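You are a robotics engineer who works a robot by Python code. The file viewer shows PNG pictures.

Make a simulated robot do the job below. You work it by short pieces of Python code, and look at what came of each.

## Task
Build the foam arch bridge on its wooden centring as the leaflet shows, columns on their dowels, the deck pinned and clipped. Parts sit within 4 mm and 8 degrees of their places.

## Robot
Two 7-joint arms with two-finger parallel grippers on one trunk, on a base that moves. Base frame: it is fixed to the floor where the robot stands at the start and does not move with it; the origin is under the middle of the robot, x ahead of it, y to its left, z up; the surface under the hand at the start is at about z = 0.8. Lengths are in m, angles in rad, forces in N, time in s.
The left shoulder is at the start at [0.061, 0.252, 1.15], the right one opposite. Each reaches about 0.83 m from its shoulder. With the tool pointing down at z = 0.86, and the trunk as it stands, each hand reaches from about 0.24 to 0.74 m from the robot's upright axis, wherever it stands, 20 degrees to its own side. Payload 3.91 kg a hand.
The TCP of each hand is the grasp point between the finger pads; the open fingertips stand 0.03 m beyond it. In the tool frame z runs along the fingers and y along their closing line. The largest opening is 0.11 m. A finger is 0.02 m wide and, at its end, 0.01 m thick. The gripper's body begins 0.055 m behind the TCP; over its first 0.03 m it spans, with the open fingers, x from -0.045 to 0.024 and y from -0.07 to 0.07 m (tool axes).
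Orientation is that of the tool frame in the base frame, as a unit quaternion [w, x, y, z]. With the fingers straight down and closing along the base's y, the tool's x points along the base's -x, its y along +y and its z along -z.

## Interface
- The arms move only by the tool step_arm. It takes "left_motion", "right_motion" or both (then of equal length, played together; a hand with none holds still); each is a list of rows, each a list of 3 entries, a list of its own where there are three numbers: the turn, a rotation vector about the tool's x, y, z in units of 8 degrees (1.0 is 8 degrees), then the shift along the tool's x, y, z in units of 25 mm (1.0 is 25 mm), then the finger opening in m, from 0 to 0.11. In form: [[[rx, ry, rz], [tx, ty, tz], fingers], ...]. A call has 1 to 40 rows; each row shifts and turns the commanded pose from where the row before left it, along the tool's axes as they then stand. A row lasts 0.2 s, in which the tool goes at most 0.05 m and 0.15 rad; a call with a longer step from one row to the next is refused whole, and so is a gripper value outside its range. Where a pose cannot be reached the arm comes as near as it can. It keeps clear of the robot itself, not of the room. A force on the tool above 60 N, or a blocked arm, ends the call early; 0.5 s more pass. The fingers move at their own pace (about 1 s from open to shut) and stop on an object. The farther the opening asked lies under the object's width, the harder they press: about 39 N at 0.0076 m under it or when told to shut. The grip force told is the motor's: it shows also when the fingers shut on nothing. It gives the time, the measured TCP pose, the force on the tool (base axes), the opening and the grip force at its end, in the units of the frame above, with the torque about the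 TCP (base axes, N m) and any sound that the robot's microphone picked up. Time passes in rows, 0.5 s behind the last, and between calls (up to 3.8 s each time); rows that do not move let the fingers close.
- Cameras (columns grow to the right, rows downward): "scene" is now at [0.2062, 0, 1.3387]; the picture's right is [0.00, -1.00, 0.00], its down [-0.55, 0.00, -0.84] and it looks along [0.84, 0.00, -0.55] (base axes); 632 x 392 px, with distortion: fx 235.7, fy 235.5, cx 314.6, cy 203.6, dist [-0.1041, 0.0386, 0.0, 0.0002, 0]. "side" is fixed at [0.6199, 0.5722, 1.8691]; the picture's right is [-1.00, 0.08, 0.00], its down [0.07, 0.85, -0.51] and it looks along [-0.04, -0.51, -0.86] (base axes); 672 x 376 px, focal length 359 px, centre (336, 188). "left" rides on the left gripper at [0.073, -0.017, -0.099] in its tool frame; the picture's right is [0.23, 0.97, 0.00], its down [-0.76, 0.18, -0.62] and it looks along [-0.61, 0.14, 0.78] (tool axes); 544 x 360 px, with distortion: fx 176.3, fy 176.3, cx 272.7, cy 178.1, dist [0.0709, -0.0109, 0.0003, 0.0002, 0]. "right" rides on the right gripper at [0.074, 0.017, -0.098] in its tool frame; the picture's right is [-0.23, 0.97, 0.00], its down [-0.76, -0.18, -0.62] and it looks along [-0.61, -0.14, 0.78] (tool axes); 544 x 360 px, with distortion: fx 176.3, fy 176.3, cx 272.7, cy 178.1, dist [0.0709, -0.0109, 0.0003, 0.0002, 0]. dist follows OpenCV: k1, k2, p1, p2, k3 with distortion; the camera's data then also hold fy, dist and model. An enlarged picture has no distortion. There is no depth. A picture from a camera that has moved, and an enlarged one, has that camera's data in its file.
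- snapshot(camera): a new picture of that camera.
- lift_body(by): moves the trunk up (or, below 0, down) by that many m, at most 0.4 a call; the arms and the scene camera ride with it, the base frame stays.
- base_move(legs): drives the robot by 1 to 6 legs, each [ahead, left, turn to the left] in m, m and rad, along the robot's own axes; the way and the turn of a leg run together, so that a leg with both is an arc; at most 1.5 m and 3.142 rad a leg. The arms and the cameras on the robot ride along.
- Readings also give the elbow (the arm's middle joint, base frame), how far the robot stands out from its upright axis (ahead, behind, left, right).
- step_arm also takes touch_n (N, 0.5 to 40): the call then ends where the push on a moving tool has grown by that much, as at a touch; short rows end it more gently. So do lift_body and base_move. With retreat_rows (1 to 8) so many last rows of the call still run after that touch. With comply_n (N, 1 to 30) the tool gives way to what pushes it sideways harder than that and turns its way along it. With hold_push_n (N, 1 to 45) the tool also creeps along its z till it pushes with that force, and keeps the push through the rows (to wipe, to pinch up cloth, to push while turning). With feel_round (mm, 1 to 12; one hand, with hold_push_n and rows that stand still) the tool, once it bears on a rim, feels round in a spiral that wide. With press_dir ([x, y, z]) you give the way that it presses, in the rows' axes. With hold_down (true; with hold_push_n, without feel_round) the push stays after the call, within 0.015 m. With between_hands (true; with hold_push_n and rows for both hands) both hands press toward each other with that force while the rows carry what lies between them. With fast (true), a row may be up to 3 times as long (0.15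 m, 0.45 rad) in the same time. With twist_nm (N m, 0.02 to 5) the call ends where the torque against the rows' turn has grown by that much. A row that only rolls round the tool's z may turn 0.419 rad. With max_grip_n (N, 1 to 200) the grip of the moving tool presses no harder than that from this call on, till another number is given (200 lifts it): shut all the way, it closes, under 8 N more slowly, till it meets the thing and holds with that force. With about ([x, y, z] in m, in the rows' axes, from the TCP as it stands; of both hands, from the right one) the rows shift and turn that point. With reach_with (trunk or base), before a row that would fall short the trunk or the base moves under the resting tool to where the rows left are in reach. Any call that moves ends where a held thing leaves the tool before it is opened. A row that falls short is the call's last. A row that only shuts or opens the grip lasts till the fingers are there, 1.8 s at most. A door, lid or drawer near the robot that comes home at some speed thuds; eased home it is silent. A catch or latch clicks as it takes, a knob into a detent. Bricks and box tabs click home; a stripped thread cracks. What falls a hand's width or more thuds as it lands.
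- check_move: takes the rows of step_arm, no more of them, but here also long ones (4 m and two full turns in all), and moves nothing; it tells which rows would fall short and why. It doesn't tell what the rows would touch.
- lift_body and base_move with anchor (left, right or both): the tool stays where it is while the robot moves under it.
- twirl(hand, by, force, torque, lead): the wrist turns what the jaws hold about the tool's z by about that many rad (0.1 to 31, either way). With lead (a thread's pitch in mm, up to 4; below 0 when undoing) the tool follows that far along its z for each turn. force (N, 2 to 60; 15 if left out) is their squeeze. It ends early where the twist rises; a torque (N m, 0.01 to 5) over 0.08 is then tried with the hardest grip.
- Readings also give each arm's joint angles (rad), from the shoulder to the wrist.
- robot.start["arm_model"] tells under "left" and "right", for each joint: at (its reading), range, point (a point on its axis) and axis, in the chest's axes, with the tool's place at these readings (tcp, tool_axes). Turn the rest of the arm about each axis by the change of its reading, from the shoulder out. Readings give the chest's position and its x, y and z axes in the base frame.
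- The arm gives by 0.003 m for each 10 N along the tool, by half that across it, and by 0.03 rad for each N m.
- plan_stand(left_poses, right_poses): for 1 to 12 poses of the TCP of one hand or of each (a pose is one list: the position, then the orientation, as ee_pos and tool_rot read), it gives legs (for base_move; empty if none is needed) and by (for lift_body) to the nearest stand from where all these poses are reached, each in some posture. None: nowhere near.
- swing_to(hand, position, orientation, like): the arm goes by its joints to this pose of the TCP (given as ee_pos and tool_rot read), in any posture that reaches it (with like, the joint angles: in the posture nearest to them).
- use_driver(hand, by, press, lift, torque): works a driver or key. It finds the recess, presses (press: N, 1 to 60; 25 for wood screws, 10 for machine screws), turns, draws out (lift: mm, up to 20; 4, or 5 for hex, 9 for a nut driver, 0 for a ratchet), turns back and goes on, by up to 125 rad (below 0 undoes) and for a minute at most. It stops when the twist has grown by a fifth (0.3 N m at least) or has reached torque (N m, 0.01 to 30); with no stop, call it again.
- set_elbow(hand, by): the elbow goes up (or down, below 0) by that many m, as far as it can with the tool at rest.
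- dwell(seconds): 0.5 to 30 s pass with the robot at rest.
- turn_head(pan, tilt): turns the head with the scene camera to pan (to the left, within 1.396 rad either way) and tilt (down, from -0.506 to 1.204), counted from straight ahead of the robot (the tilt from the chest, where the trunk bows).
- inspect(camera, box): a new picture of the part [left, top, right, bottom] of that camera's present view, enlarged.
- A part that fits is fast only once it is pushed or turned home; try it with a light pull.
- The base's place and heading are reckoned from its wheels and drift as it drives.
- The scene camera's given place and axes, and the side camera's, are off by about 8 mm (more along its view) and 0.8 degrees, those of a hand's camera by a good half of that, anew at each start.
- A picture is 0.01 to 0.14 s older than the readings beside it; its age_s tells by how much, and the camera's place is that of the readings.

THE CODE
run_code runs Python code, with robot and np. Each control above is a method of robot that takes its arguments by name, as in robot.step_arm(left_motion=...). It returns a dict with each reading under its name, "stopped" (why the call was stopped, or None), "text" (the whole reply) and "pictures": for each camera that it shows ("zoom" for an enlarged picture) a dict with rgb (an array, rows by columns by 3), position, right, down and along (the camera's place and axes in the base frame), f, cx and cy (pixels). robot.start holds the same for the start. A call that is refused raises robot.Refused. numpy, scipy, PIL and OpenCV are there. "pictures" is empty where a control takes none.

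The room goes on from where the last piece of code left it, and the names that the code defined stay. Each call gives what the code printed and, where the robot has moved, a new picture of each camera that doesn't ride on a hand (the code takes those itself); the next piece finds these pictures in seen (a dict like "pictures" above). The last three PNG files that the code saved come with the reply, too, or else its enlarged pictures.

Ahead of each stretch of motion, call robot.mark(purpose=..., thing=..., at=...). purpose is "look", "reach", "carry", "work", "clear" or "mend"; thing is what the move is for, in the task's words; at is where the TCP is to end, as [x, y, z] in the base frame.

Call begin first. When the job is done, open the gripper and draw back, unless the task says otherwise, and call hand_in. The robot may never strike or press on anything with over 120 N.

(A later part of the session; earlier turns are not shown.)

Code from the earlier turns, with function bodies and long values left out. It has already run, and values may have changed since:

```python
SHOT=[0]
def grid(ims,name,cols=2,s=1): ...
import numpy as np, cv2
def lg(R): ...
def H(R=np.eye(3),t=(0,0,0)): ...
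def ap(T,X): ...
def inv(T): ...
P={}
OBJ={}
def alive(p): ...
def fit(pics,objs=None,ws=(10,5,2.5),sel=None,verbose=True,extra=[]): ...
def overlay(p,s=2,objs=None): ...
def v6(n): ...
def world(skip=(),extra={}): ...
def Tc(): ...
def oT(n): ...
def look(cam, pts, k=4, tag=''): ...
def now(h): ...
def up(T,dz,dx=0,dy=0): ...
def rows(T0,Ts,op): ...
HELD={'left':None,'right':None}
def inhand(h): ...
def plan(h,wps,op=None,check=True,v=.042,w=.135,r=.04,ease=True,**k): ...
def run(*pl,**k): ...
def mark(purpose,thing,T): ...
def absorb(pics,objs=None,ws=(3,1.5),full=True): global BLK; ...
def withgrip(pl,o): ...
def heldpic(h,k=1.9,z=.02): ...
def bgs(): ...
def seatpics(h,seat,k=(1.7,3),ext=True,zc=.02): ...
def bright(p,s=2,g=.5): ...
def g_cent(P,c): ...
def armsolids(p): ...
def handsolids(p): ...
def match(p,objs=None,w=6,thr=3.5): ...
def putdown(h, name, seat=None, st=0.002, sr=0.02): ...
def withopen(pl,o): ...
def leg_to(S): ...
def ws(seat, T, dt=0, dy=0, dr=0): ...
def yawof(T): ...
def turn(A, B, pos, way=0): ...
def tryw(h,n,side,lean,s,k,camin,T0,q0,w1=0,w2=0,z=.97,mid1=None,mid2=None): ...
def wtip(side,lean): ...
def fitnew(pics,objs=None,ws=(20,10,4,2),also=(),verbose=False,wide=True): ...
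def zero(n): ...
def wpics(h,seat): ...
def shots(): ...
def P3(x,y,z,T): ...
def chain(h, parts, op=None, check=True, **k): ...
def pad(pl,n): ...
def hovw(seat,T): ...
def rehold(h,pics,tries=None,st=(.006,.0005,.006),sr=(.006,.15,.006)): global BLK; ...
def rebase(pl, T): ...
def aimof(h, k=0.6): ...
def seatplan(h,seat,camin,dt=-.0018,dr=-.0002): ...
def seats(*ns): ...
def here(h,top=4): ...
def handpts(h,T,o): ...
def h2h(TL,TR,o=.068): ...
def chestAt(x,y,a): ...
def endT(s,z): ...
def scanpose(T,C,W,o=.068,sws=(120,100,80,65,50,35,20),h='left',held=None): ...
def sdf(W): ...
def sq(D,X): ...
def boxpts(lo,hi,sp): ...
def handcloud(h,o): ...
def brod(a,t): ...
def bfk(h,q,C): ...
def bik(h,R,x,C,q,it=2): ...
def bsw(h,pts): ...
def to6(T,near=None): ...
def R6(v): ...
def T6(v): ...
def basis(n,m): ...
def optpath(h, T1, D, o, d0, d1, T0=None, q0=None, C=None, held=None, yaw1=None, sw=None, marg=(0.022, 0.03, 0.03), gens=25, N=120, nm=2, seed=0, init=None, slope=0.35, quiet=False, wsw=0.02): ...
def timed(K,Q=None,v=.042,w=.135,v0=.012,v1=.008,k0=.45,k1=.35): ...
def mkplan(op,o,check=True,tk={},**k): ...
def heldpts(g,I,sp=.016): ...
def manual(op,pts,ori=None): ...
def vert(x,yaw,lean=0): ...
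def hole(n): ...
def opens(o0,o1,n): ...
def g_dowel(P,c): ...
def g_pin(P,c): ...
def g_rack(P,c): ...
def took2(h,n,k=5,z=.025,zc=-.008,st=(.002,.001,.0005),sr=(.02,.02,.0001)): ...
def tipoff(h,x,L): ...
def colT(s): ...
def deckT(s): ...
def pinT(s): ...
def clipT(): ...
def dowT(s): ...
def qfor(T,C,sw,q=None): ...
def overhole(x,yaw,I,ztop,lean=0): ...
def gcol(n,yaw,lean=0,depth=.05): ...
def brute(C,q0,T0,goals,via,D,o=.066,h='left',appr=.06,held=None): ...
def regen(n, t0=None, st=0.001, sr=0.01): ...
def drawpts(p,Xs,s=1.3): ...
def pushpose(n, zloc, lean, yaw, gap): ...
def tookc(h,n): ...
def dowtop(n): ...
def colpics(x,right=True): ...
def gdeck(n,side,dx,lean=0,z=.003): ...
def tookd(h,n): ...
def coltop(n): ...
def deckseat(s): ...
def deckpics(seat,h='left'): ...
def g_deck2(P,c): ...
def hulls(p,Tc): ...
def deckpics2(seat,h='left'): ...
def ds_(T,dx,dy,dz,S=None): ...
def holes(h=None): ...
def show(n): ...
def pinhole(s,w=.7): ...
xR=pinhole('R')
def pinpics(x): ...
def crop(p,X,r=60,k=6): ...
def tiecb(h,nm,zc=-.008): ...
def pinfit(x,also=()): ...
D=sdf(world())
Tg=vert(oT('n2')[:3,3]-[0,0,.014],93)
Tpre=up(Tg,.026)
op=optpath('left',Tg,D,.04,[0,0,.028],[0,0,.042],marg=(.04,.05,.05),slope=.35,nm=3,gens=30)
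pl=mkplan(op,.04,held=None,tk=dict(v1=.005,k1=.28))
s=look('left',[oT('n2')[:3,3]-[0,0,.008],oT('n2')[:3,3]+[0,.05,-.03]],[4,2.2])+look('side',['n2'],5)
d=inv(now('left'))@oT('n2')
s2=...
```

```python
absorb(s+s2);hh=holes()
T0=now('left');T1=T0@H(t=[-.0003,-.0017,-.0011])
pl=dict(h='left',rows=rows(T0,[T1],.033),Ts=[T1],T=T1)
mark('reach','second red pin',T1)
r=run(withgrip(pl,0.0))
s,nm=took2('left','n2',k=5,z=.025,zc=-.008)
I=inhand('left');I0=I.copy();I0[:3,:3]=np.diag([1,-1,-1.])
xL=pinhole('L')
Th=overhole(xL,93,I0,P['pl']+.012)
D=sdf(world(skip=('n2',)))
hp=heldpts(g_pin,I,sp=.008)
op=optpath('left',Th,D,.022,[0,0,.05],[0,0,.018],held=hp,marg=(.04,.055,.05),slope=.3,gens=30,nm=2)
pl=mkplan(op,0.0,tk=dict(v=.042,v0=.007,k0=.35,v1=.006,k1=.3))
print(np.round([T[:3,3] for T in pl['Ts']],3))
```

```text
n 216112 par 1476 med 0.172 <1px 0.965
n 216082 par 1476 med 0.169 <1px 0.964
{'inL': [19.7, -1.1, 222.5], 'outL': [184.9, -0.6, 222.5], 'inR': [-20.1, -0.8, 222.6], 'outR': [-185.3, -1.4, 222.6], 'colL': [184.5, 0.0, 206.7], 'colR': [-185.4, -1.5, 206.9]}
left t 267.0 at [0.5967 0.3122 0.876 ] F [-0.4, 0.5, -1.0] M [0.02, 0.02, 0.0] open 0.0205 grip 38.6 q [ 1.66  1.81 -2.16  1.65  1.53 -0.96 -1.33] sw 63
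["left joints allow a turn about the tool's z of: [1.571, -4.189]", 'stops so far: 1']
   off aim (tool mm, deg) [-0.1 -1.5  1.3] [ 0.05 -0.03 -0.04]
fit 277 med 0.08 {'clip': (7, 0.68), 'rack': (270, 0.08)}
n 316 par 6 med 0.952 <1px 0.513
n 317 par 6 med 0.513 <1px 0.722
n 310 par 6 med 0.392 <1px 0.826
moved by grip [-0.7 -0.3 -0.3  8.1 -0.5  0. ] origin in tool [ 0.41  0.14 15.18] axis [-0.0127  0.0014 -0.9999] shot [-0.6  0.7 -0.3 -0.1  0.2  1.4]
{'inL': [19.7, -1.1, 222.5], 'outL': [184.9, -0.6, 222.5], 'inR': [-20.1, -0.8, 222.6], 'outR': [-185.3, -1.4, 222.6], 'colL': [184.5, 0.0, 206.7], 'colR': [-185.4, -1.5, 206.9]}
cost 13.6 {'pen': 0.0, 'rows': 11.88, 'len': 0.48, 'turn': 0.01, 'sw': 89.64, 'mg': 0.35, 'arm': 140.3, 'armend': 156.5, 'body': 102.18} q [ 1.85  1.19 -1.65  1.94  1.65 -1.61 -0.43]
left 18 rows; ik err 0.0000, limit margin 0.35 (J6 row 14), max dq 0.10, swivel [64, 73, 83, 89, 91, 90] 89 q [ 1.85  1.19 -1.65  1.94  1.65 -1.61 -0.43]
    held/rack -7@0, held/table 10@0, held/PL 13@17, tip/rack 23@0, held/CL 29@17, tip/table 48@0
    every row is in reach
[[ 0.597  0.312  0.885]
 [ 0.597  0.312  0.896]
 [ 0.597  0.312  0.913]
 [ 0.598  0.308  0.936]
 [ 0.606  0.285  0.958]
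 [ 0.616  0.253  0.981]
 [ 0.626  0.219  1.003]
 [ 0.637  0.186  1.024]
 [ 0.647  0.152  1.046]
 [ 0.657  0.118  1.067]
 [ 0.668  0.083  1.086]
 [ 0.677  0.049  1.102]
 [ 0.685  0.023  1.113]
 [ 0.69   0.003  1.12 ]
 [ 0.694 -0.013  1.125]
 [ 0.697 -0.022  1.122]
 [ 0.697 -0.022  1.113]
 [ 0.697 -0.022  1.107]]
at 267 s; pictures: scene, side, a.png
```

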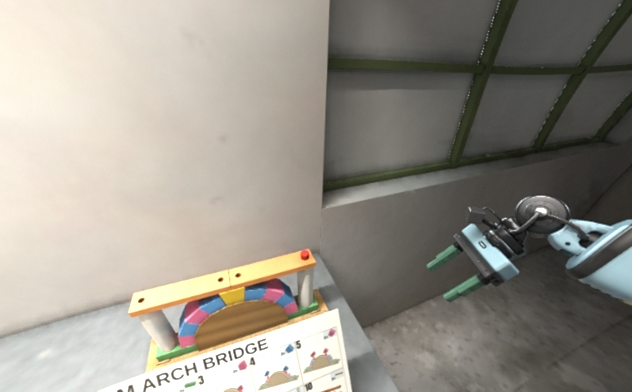

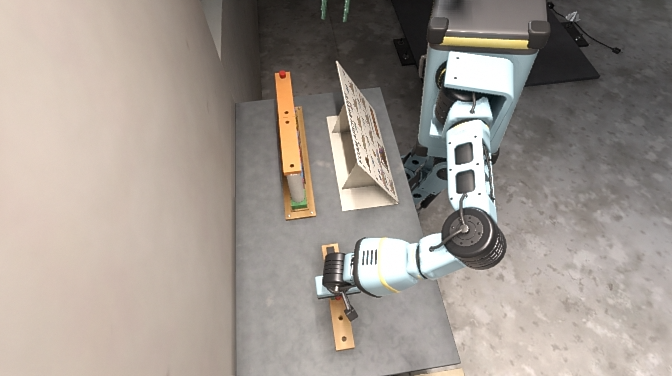

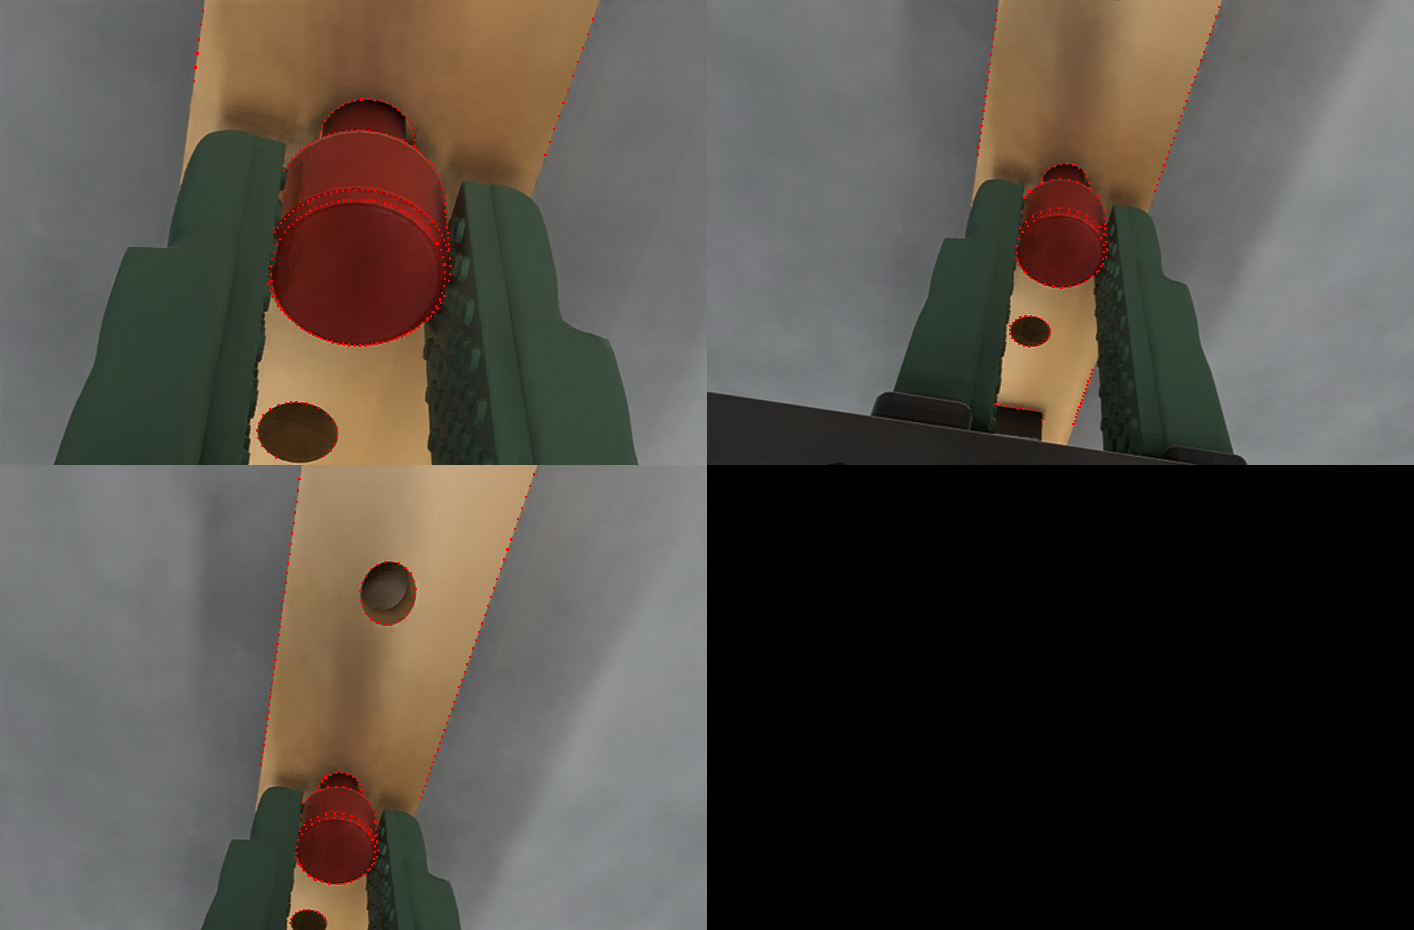

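```python
mark('carry','second red pin',overhole(xL,93,I0,P['ph']))
r=run(pl)
def pinpics(x):
    return [heldpic('left',5,.045),heldpic('left',2.2,.06)]+look('scene',[x+[0,0,.02],x+[0,0,-.04]],[6,3.5])+look('side',[x+[0,0,.02]],6)
s=pinpics(xL)
nm=HELD['left'];sh='sh%d'%SHOT[0]
bg=[m for m in alive(s[0]) if not OBJ[m].get('held') and m!='leaf']
b=fitnew(s,bg,ws=(8,4,2,1.5))
b=fit(s,bg+[nm],ws=(10,5,2.5,1.5),sel=lambda k:k.startswith((nm+'.',sh+'left',sh+'scene')),extra=[tiecb('left',nm)])
print('I',np.round(inhand('left')[:3,3]*1000,2),np.round(inhand('left')[:3,2],4),'shot',np.round(v6(sh+'left')*1000,1))
e=tipoff('left',xL,P['pl'])
grid([overlay(p,1.1) for p in s],'a.png')
```

```text
left t 271.6 at [ 0.6955 -0.0215  1.1072] F [-0.2, -0.1, 0.2] M [0.0, 0.0, 0.01] open 0.0205 grip 38.6 q [ 1.85  1.2  -1.66  1.93  1.65 -1.61 -0.44] sw 90
["left joints allow a turn about the tool's z of: [2.443, -3.316]", 'stops so far: 1']
   off aim (tool mm, deg) [ 0.4 -1.1 -0.7] [-0.14  0.01  0.05]
fit 1793 med 0.16 {'CL': (218, 0.18), 'aL': (132, 0.15), 'K': (20, 0.26), 'L3': (82, 0.22), 'L1': (64, 0.21), 'cent': (292, 0.23), 'L4': (31, 0.11), 'PR': (35, 0.21), 'L2': (124, 0.3), 'PL': (795, 0.12)}
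n 2228 par 18 med 0.238 <1px 0.855
n 2228 par 18 med 0.211 <1px 0.909
n 2215 par 18 med 0.189 <1px 0.943
n 2195 par 18 med 0.181 <1px 0.962
I [ 0.68 -0.06 14.82] [-0.0037 -0.0081 -1.    ] shot [ 0.4  1.   0.9  0.3 -1.2  0. ]
tip - hole (mm, world) [ 0.31  1.25 12.12] axis tilt deg [-0.58 -0.18]
at 272 s; pictures: scene, side, a.png
```

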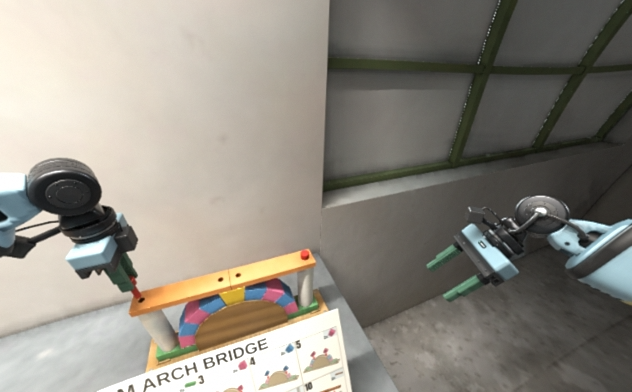

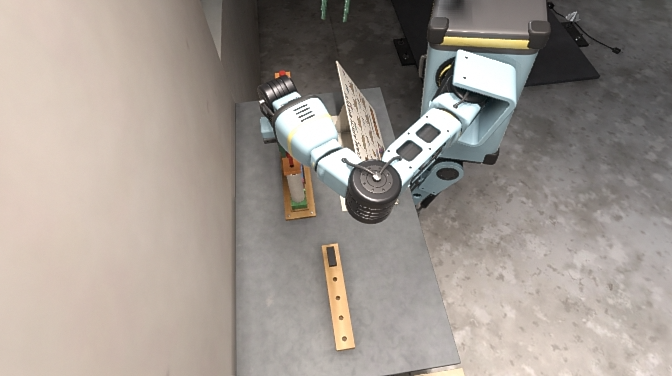

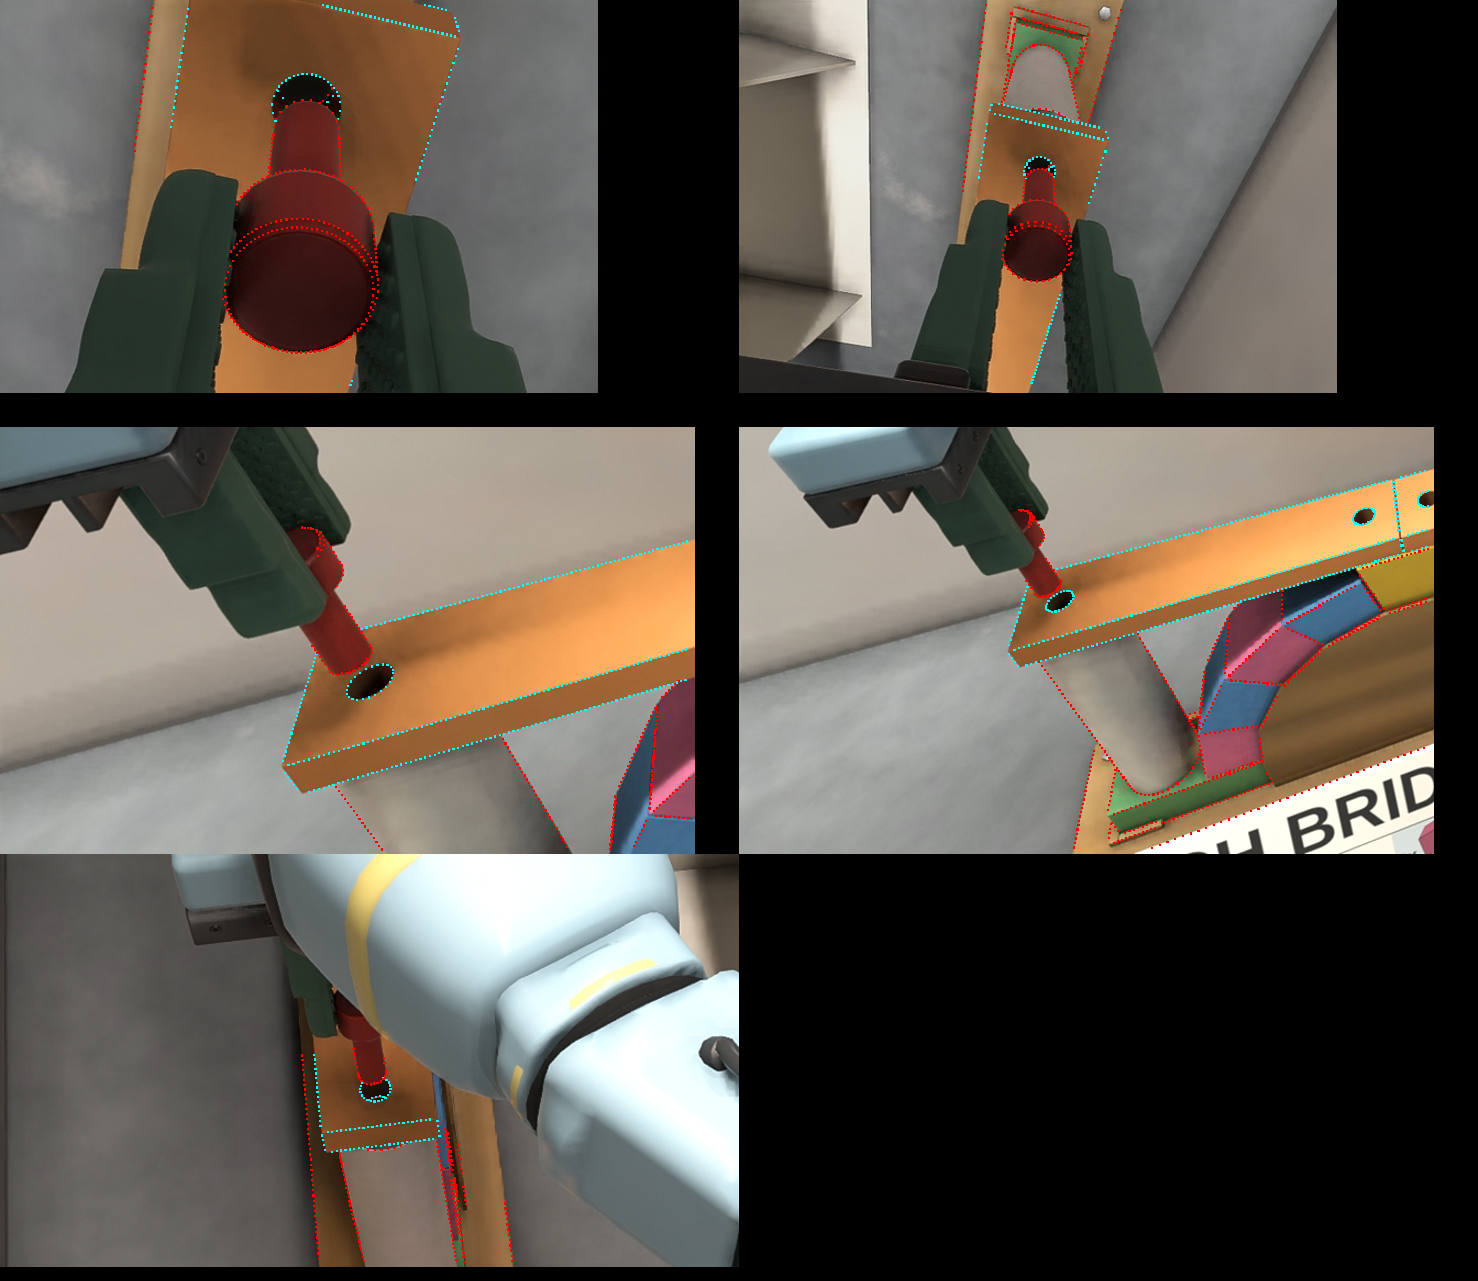

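```python
absorb(s)
I=inhand('left');xL=pinhole('L');e=tipoff('left',xL,P['pl'])
T0=now('left');T1=overhole(xL,93,I,P['pl']+.0025)
print(np.round((T1[:3,3]-T0[:3,3])*1000,2),np.round(np.degrees(lg((inv(T0)@T1)[:3,:3])),2))
pl=plan('left',[T1],op=0.0,v=.004)
r=run(pl,touch_n=4)
s=pinfit(xL)
```

```text
n 218339 par 1500 med 0.172 <1px 0.965
n 218316 par 1500 med 0.169 <1px 0.964
{'inL': [19.7, -1.1, 222.5], 'outL': [184.9, -0.6, 222.5], 'inR': [-20.2, -0.8, 222.6], 'outR': [-185.3, -1.4, 222.6], 'colL': [184.5, 0.0, 206.8], 'colR': [-185.4, -1.5, 206.9]}
tip - hole (mm, world) [ 0.26  1.25 12.06] axis tilt deg [-0.54 -0.13]
[ 0.41 -1.09 -9.55] [ 0.55 -0.1  -0.05]
left 4 rows; ik err 0.0000, limit margin 0.40 (J6 row 0), max dq 0.01, swivel [89, 89, 88, 88] 88 q [ 1.83  1.19 -1.67  1.93  1.64 -1.59 -0.44]
    held/PL 4@3, held/CL 20@3, tip/PL 42@3, tip/CL 58@3, body/PL 127@3, back/PL 134@3
    every row is in reach
left t 272.6 at [ 0.6974 -0.0226  1.0981] F [-1.7, 0.2, 0.4] M [0.0, 0.0, -0.02] open 0.0205 grip 39.3 q [ 1.84  1.19 -1.66  1.92  1.64 -1.6  -0.44] sw 89
["left joints allow a turn about the tool's z of: [2.443, -3.316]", 'stops so far: 1']
   off aim (tool mm, deg) [-0.5  0.4 -1.3] [-0.06  0.26 -0.  ]
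fit 2149 med 0.19 {'CL': (218, 0.16), 'aL': (136, 0.15), 'K': (20, 0.29), 'L3': (82, 0.16), 'L1': (64, 0.21), 'cent': (278, 0.27), 'n2h': (395, 0.31), 'L4': (31, 0.17), 'PR': (35, 0.26), 'L2': (119, 0.26), 'PL': (771, 0.12)}
shot [ 0.3  0.7  0.5 -0.1 -0.2  0.2]
tip - hole (mm, world) [1.23 0.15 3.28] axis tilt deg [-0.06 -0.26]
at 273 s; pictures: scene, side, a.png
```

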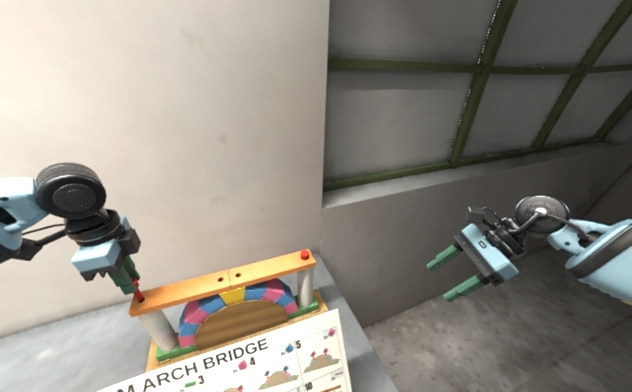

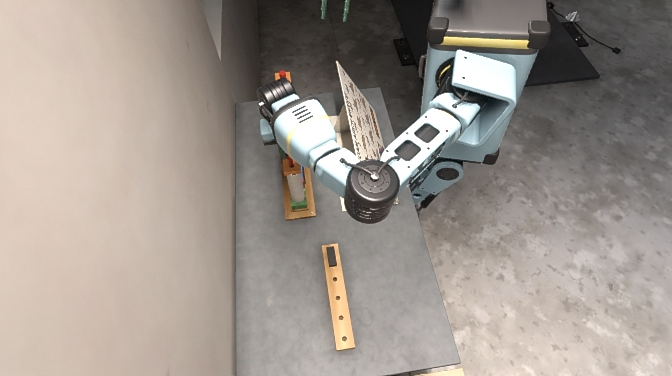

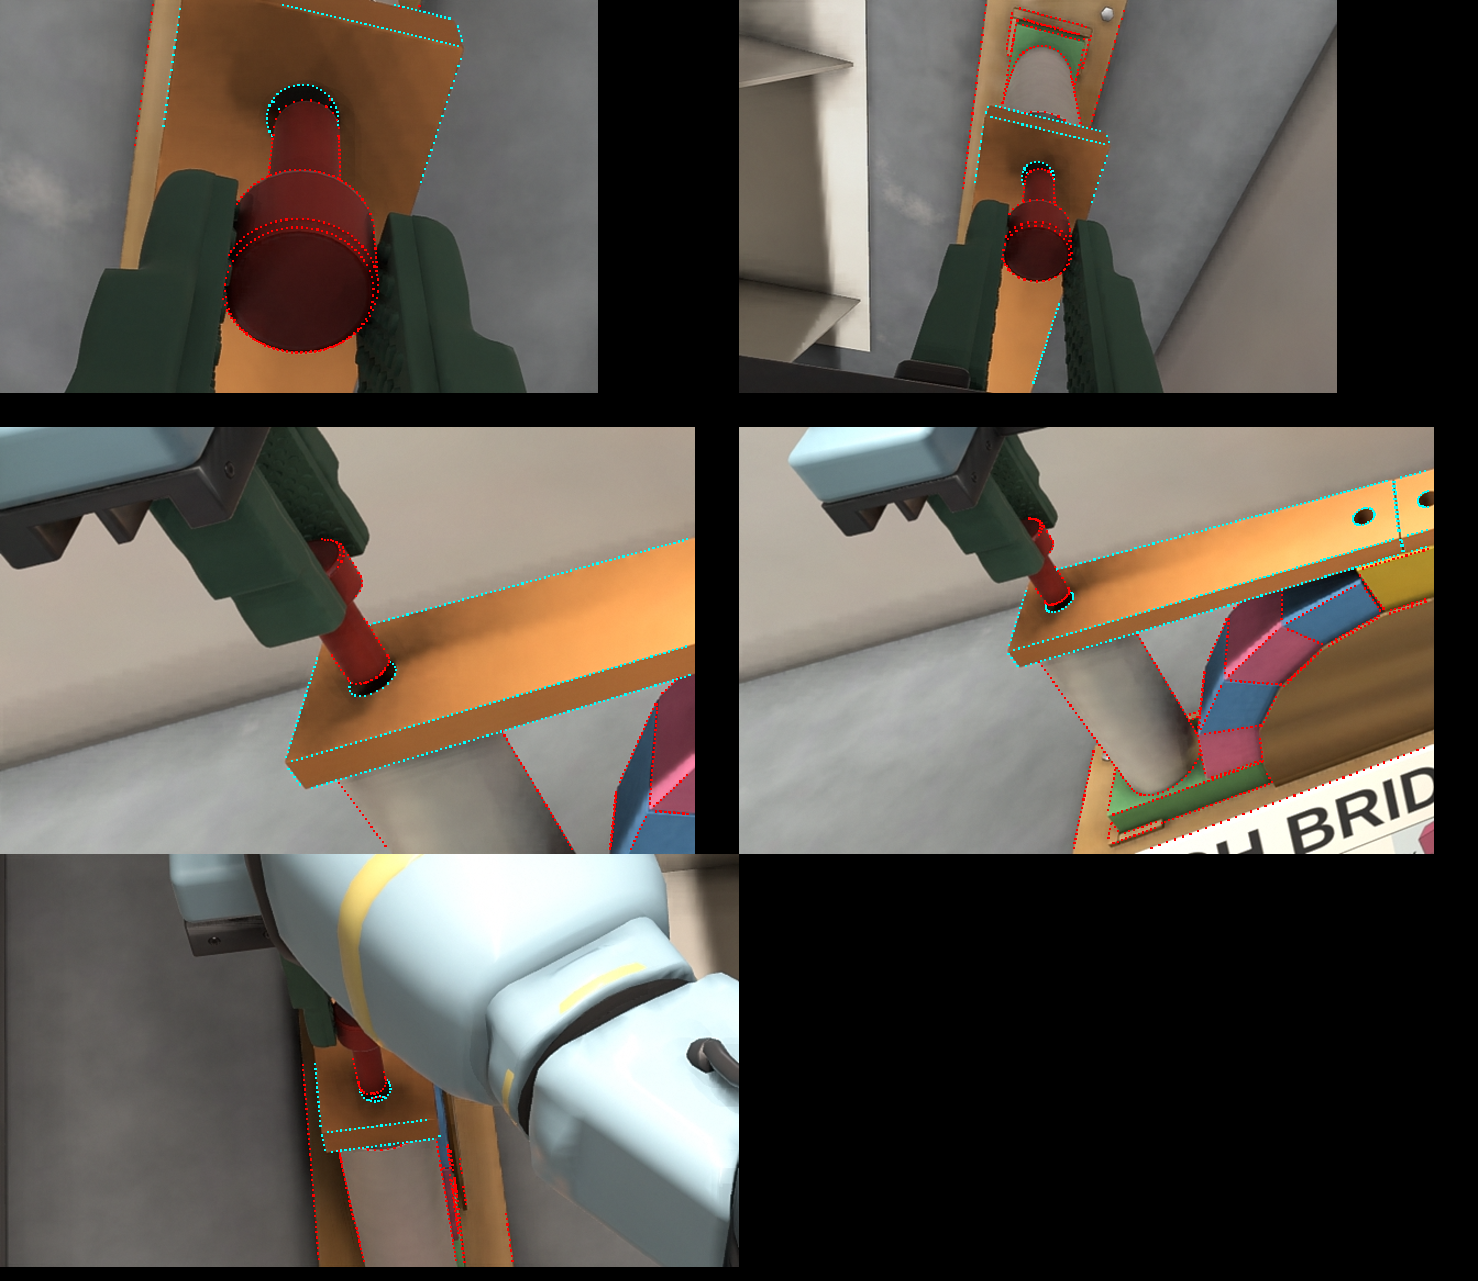

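```python
T0=now('left')
Ts=[up(T0,-.0008,-.0007,0),up(T0,-.0028,-.0009,0),up(T0,-.006,-.0009,0),up(T0,-.0095,-.0009,0),up(T0,-.013,-.0009,0),up(T0,-.0152,-.0009,0)]
pl=dict(h='left',rows=rows(T0,Ts,0.0),Ts=Ts,T=Ts[-1])
mark('work','second red pin',overhole(xL,93,I,P['ph']))
r=run(pl,touch_n=4)
regen('PL',st=.0006,sr=.004)
s=pinfit(xL,also=('PL',));hh=holes()
```

```text
left t 274.2 at [ 0.6963 -0.0228  1.0813] F [-0.5, -0.1, -0.7] M [0.0, -0.01, 0.0] open 0.0205 grip 39.0 q [ 1.8   1.19 -1.67  1.93  1.62 -1.56 -0.44] sw 88
["left joints allow a turn about the tool's z of: [2.443, -3.316]", 'stops so far: 1']
   off aim (tool mm, deg) [-0.5 -0.8  1. ] [ 0.03 -0.01 -0.02]
fit 2011 med 0.19 {'CL': (224, 0.14), 'aL': (138, 0.16), 'K': (19, 0.25), 'L3': (82, 0.17), 'L1': (62, 0.31), 'cent': (274, 0.24), 'n2h': (275, 0.32), 'L4': (31, 0.12), 'PR': (35, 0.24), 'L2': (112, 0.28), 'PL': (759, 0.16)}
shot [-0.   0.1 -0.2 -0.6 -1.  -0.1]
tip - hole (mm, world) [ -0.35  -0.45 -12.74] axis tilt deg [-0.06 -0.19]
{'inL': [19.4, -1.6, 222.0], 'outL': [184.6, -0.4, 222.5], 'inR': [-20.2, -0.8, 222.6], 'outR': [-185.3, -1.4, 222.6], 'colL': [184.5, 0.0, 206.8], 'colR': [-185.4, -1.5, 206.9]}
at 274 s; pictures: scene, side, a.png
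```

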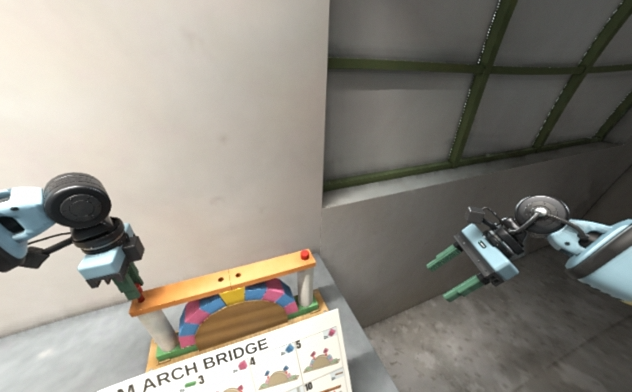

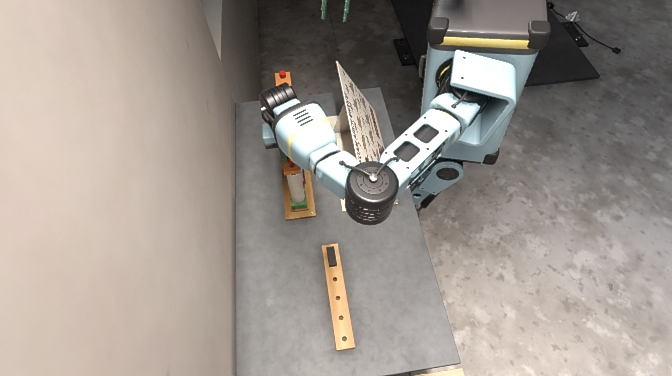

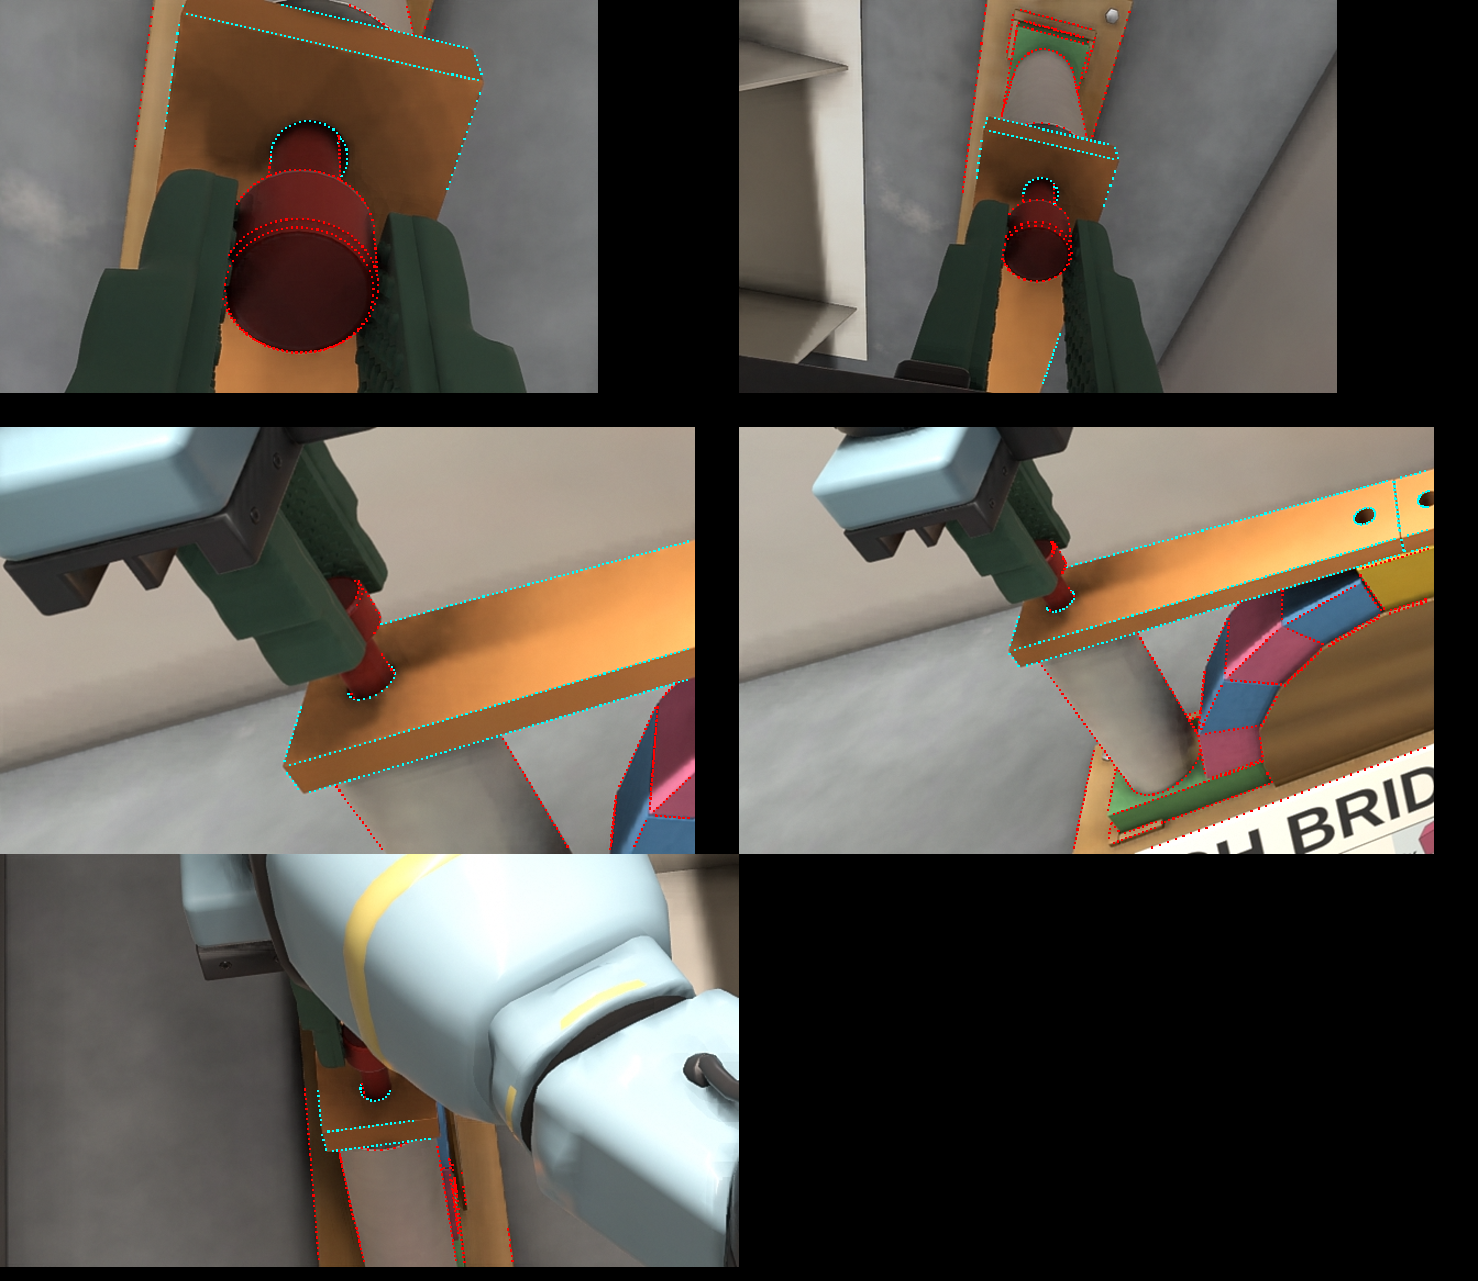

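```python
T0=now('left')
Ts=[up(T0,-z,.0002,.0003) for z in(.0015,.004,.007,.011,.015,.019,.0225,.025,.0268,.0282)]
pl=dict(h='left',rows=rows(T0,Ts,0.0)+[[[0,0,0],[0,0,0],0.0]]*2,Ts=Ts,T=Ts[-1])
r=run(pl,touch_n=10)
for n in('CL','aL','L1','L2','L3'): regen(n,st=.0006,sr=.004)
s=pinfit(xL,also=('PL','CL','aL','L1','L2','L3'));hh=holes();seats('PL','CL','aL','L1','L2','L3')
```

```text
left t 276.8 at [ 0.6964 -0.0224  1.0557] F [0.1, 0.4, 4.4] M [-0.02, 0.03, 0.0] open 0.0205 grip 39.0 q [ 1.75  1.19 -1.69  1.93  1.58 -1.51 -0.44] sw 87
["left joints allow a turn about the tool's z of: [2.443, -3.316]", 'stops so far: 1']
   off aim (tool mm, deg) [ 0.  -0.3 -2.3] [ 0.   -0.04 -0.01]
fit 1894 med 0.20 {'CL': (262, 0.13), 'aL': (137, 0.18), 'K': (19, 0.26), 'L3': (82, 0.17), 'L1': (63, 0.27), 'cent': (261, 0.25), 'n2h': (230, 0.35), 'L4': (31, 0.14), 'PR': (35, 0.21), 'L2': (112, 0.21), 'PL': (662, 0.17)}
shot [ 0.5  0.5  0.3  0.1 -1.  -0.2]
tip - hole (mm, world) [  0.01   0.31 -38.87] axis tilt deg [-0.07 -0.1 ]
{'inL': [19.0, -1.5, 221.9], 'outL': [184.2, -0.4, 222.6], 'inR': [-20.2, -0.8, 222.6], 'outR': [-185.3, -1.4, 222.6], 'colL': [184.6, -0.1, 207.1], 'colR': [-185.4, -1.5, 206.9]}
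PL [-0.3 -0.9  0.3] [-0.2 -0.2  0.2] | CL [-0.6  0.   1. ] [ 0.   0.1 -0. ] | aL [-0.1  0.2  0.9] [-0.3  0.1 -0.1] | L1 [ 0.  -0.1  2.1] [-0.2 -0.4  0. ] | L2 [ 1.3 -0.1  1.1] [-0.2 -0.7  0.7] | L3 [ 1.6 -0.7  0.2] [-0.6 -0.1  0. ] |
at 277 s; pictures: scene, side, a.png
```

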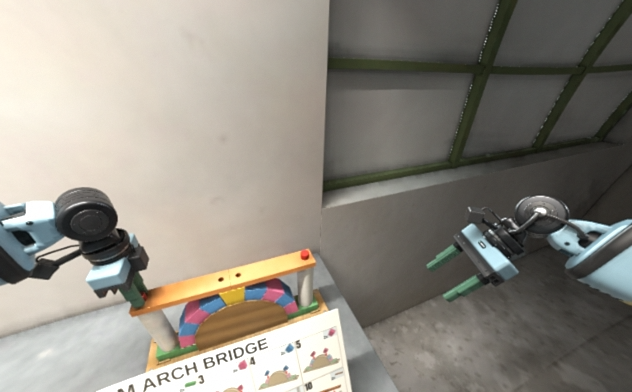

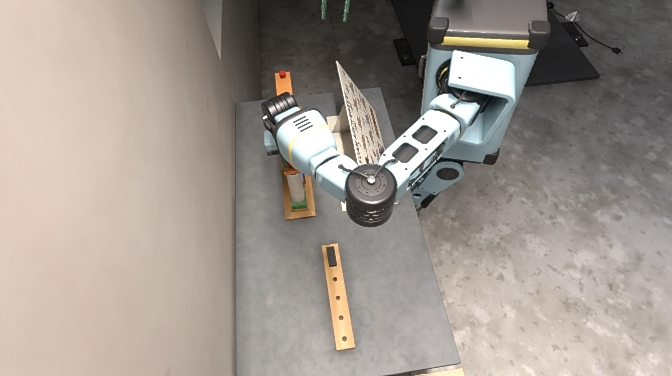

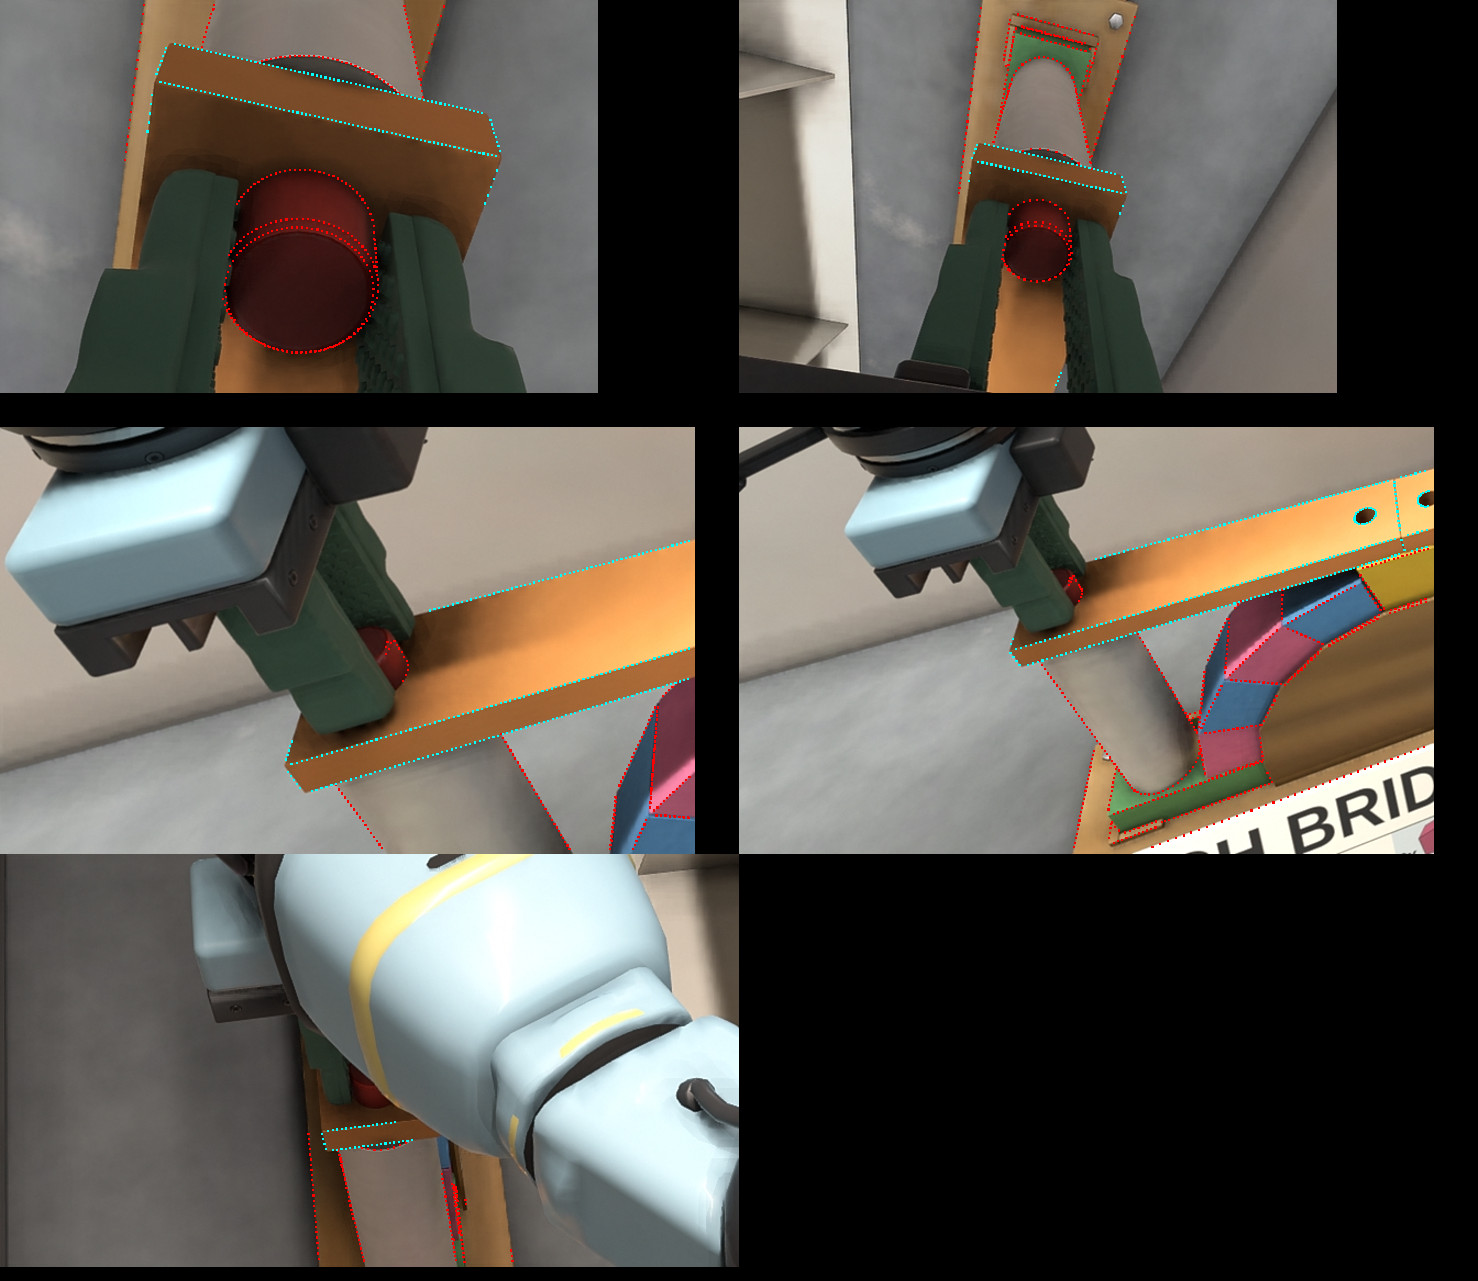

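```python
absorb(s)
putdown('left','NL',st=.001,sr=.01)
mark('clear','second red pin',now('left'))
r=run(dict(h='left',rows=[[[0,0,0],[0,0,-.0022/.025],0.0],[[0,0,0],[0,0,0],.042]]))
s=pinpics(xL);b=fitnew(s,[m for m in alive(s[0]) if m!='leaf'],ws=(4,2,1.5),also=('NL',))
print(np.round((inv(Tc())@oT('NL'))[:3,3]*1000,1),np.round(np.degrees(oT('NL')[:2,2]),2))
grid([overlay(p,1.1) for p in s],'a.png')
print(np.round(oT('clip'),4),P['lh'],P['lw'],P['ll'])
```

```text
n 220268 par 1548 med 0.172 <1px 0.965
n 220245 par 1548 med 0.169 <1px 0.964
left t 277.5 at [ 0.6956 -0.0219  1.0556] F [0.1, 0.4, 0.4] M [0.0, -0.04, 0.01] open 0.0423 grip 0.1 q [ 1.75  1.19 -1.69  1.94  1.58 -1.51 -0.44] sw 87
["left joints allow a turn about the tool's z of: [2.443, -3.316]", 'stops so far: 1']
fit 1928 med 0.18 {'CL': (265, 0.11), 'NL': (284, 0.32), 'aL': (144, 0.19), 'K': (20, 0.26), 'L3': (83, 0.18), 'L1': (68, 0.3), 'cent': (265, 0.25), 'L4': (31, 0.14), 'PR': (35, 0.3), 'L2': (113, 0.25), 'PL': (620, 0.13)}
[184.7  -0.1 238.6] [ 0.27 -0.18]
[[-0.0597 -0.9982  0.      0.6055]
 [ 0.9982 -0.0597  0.      0.1894]
 [ 0.      0.      1.      0.8275]
 [ 0.      0.      0.      1.    ]] 0.01356391530780204 0.023215010376516906 0.0591139233028773
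at 278 s; pictures: scene, side, a.png
```

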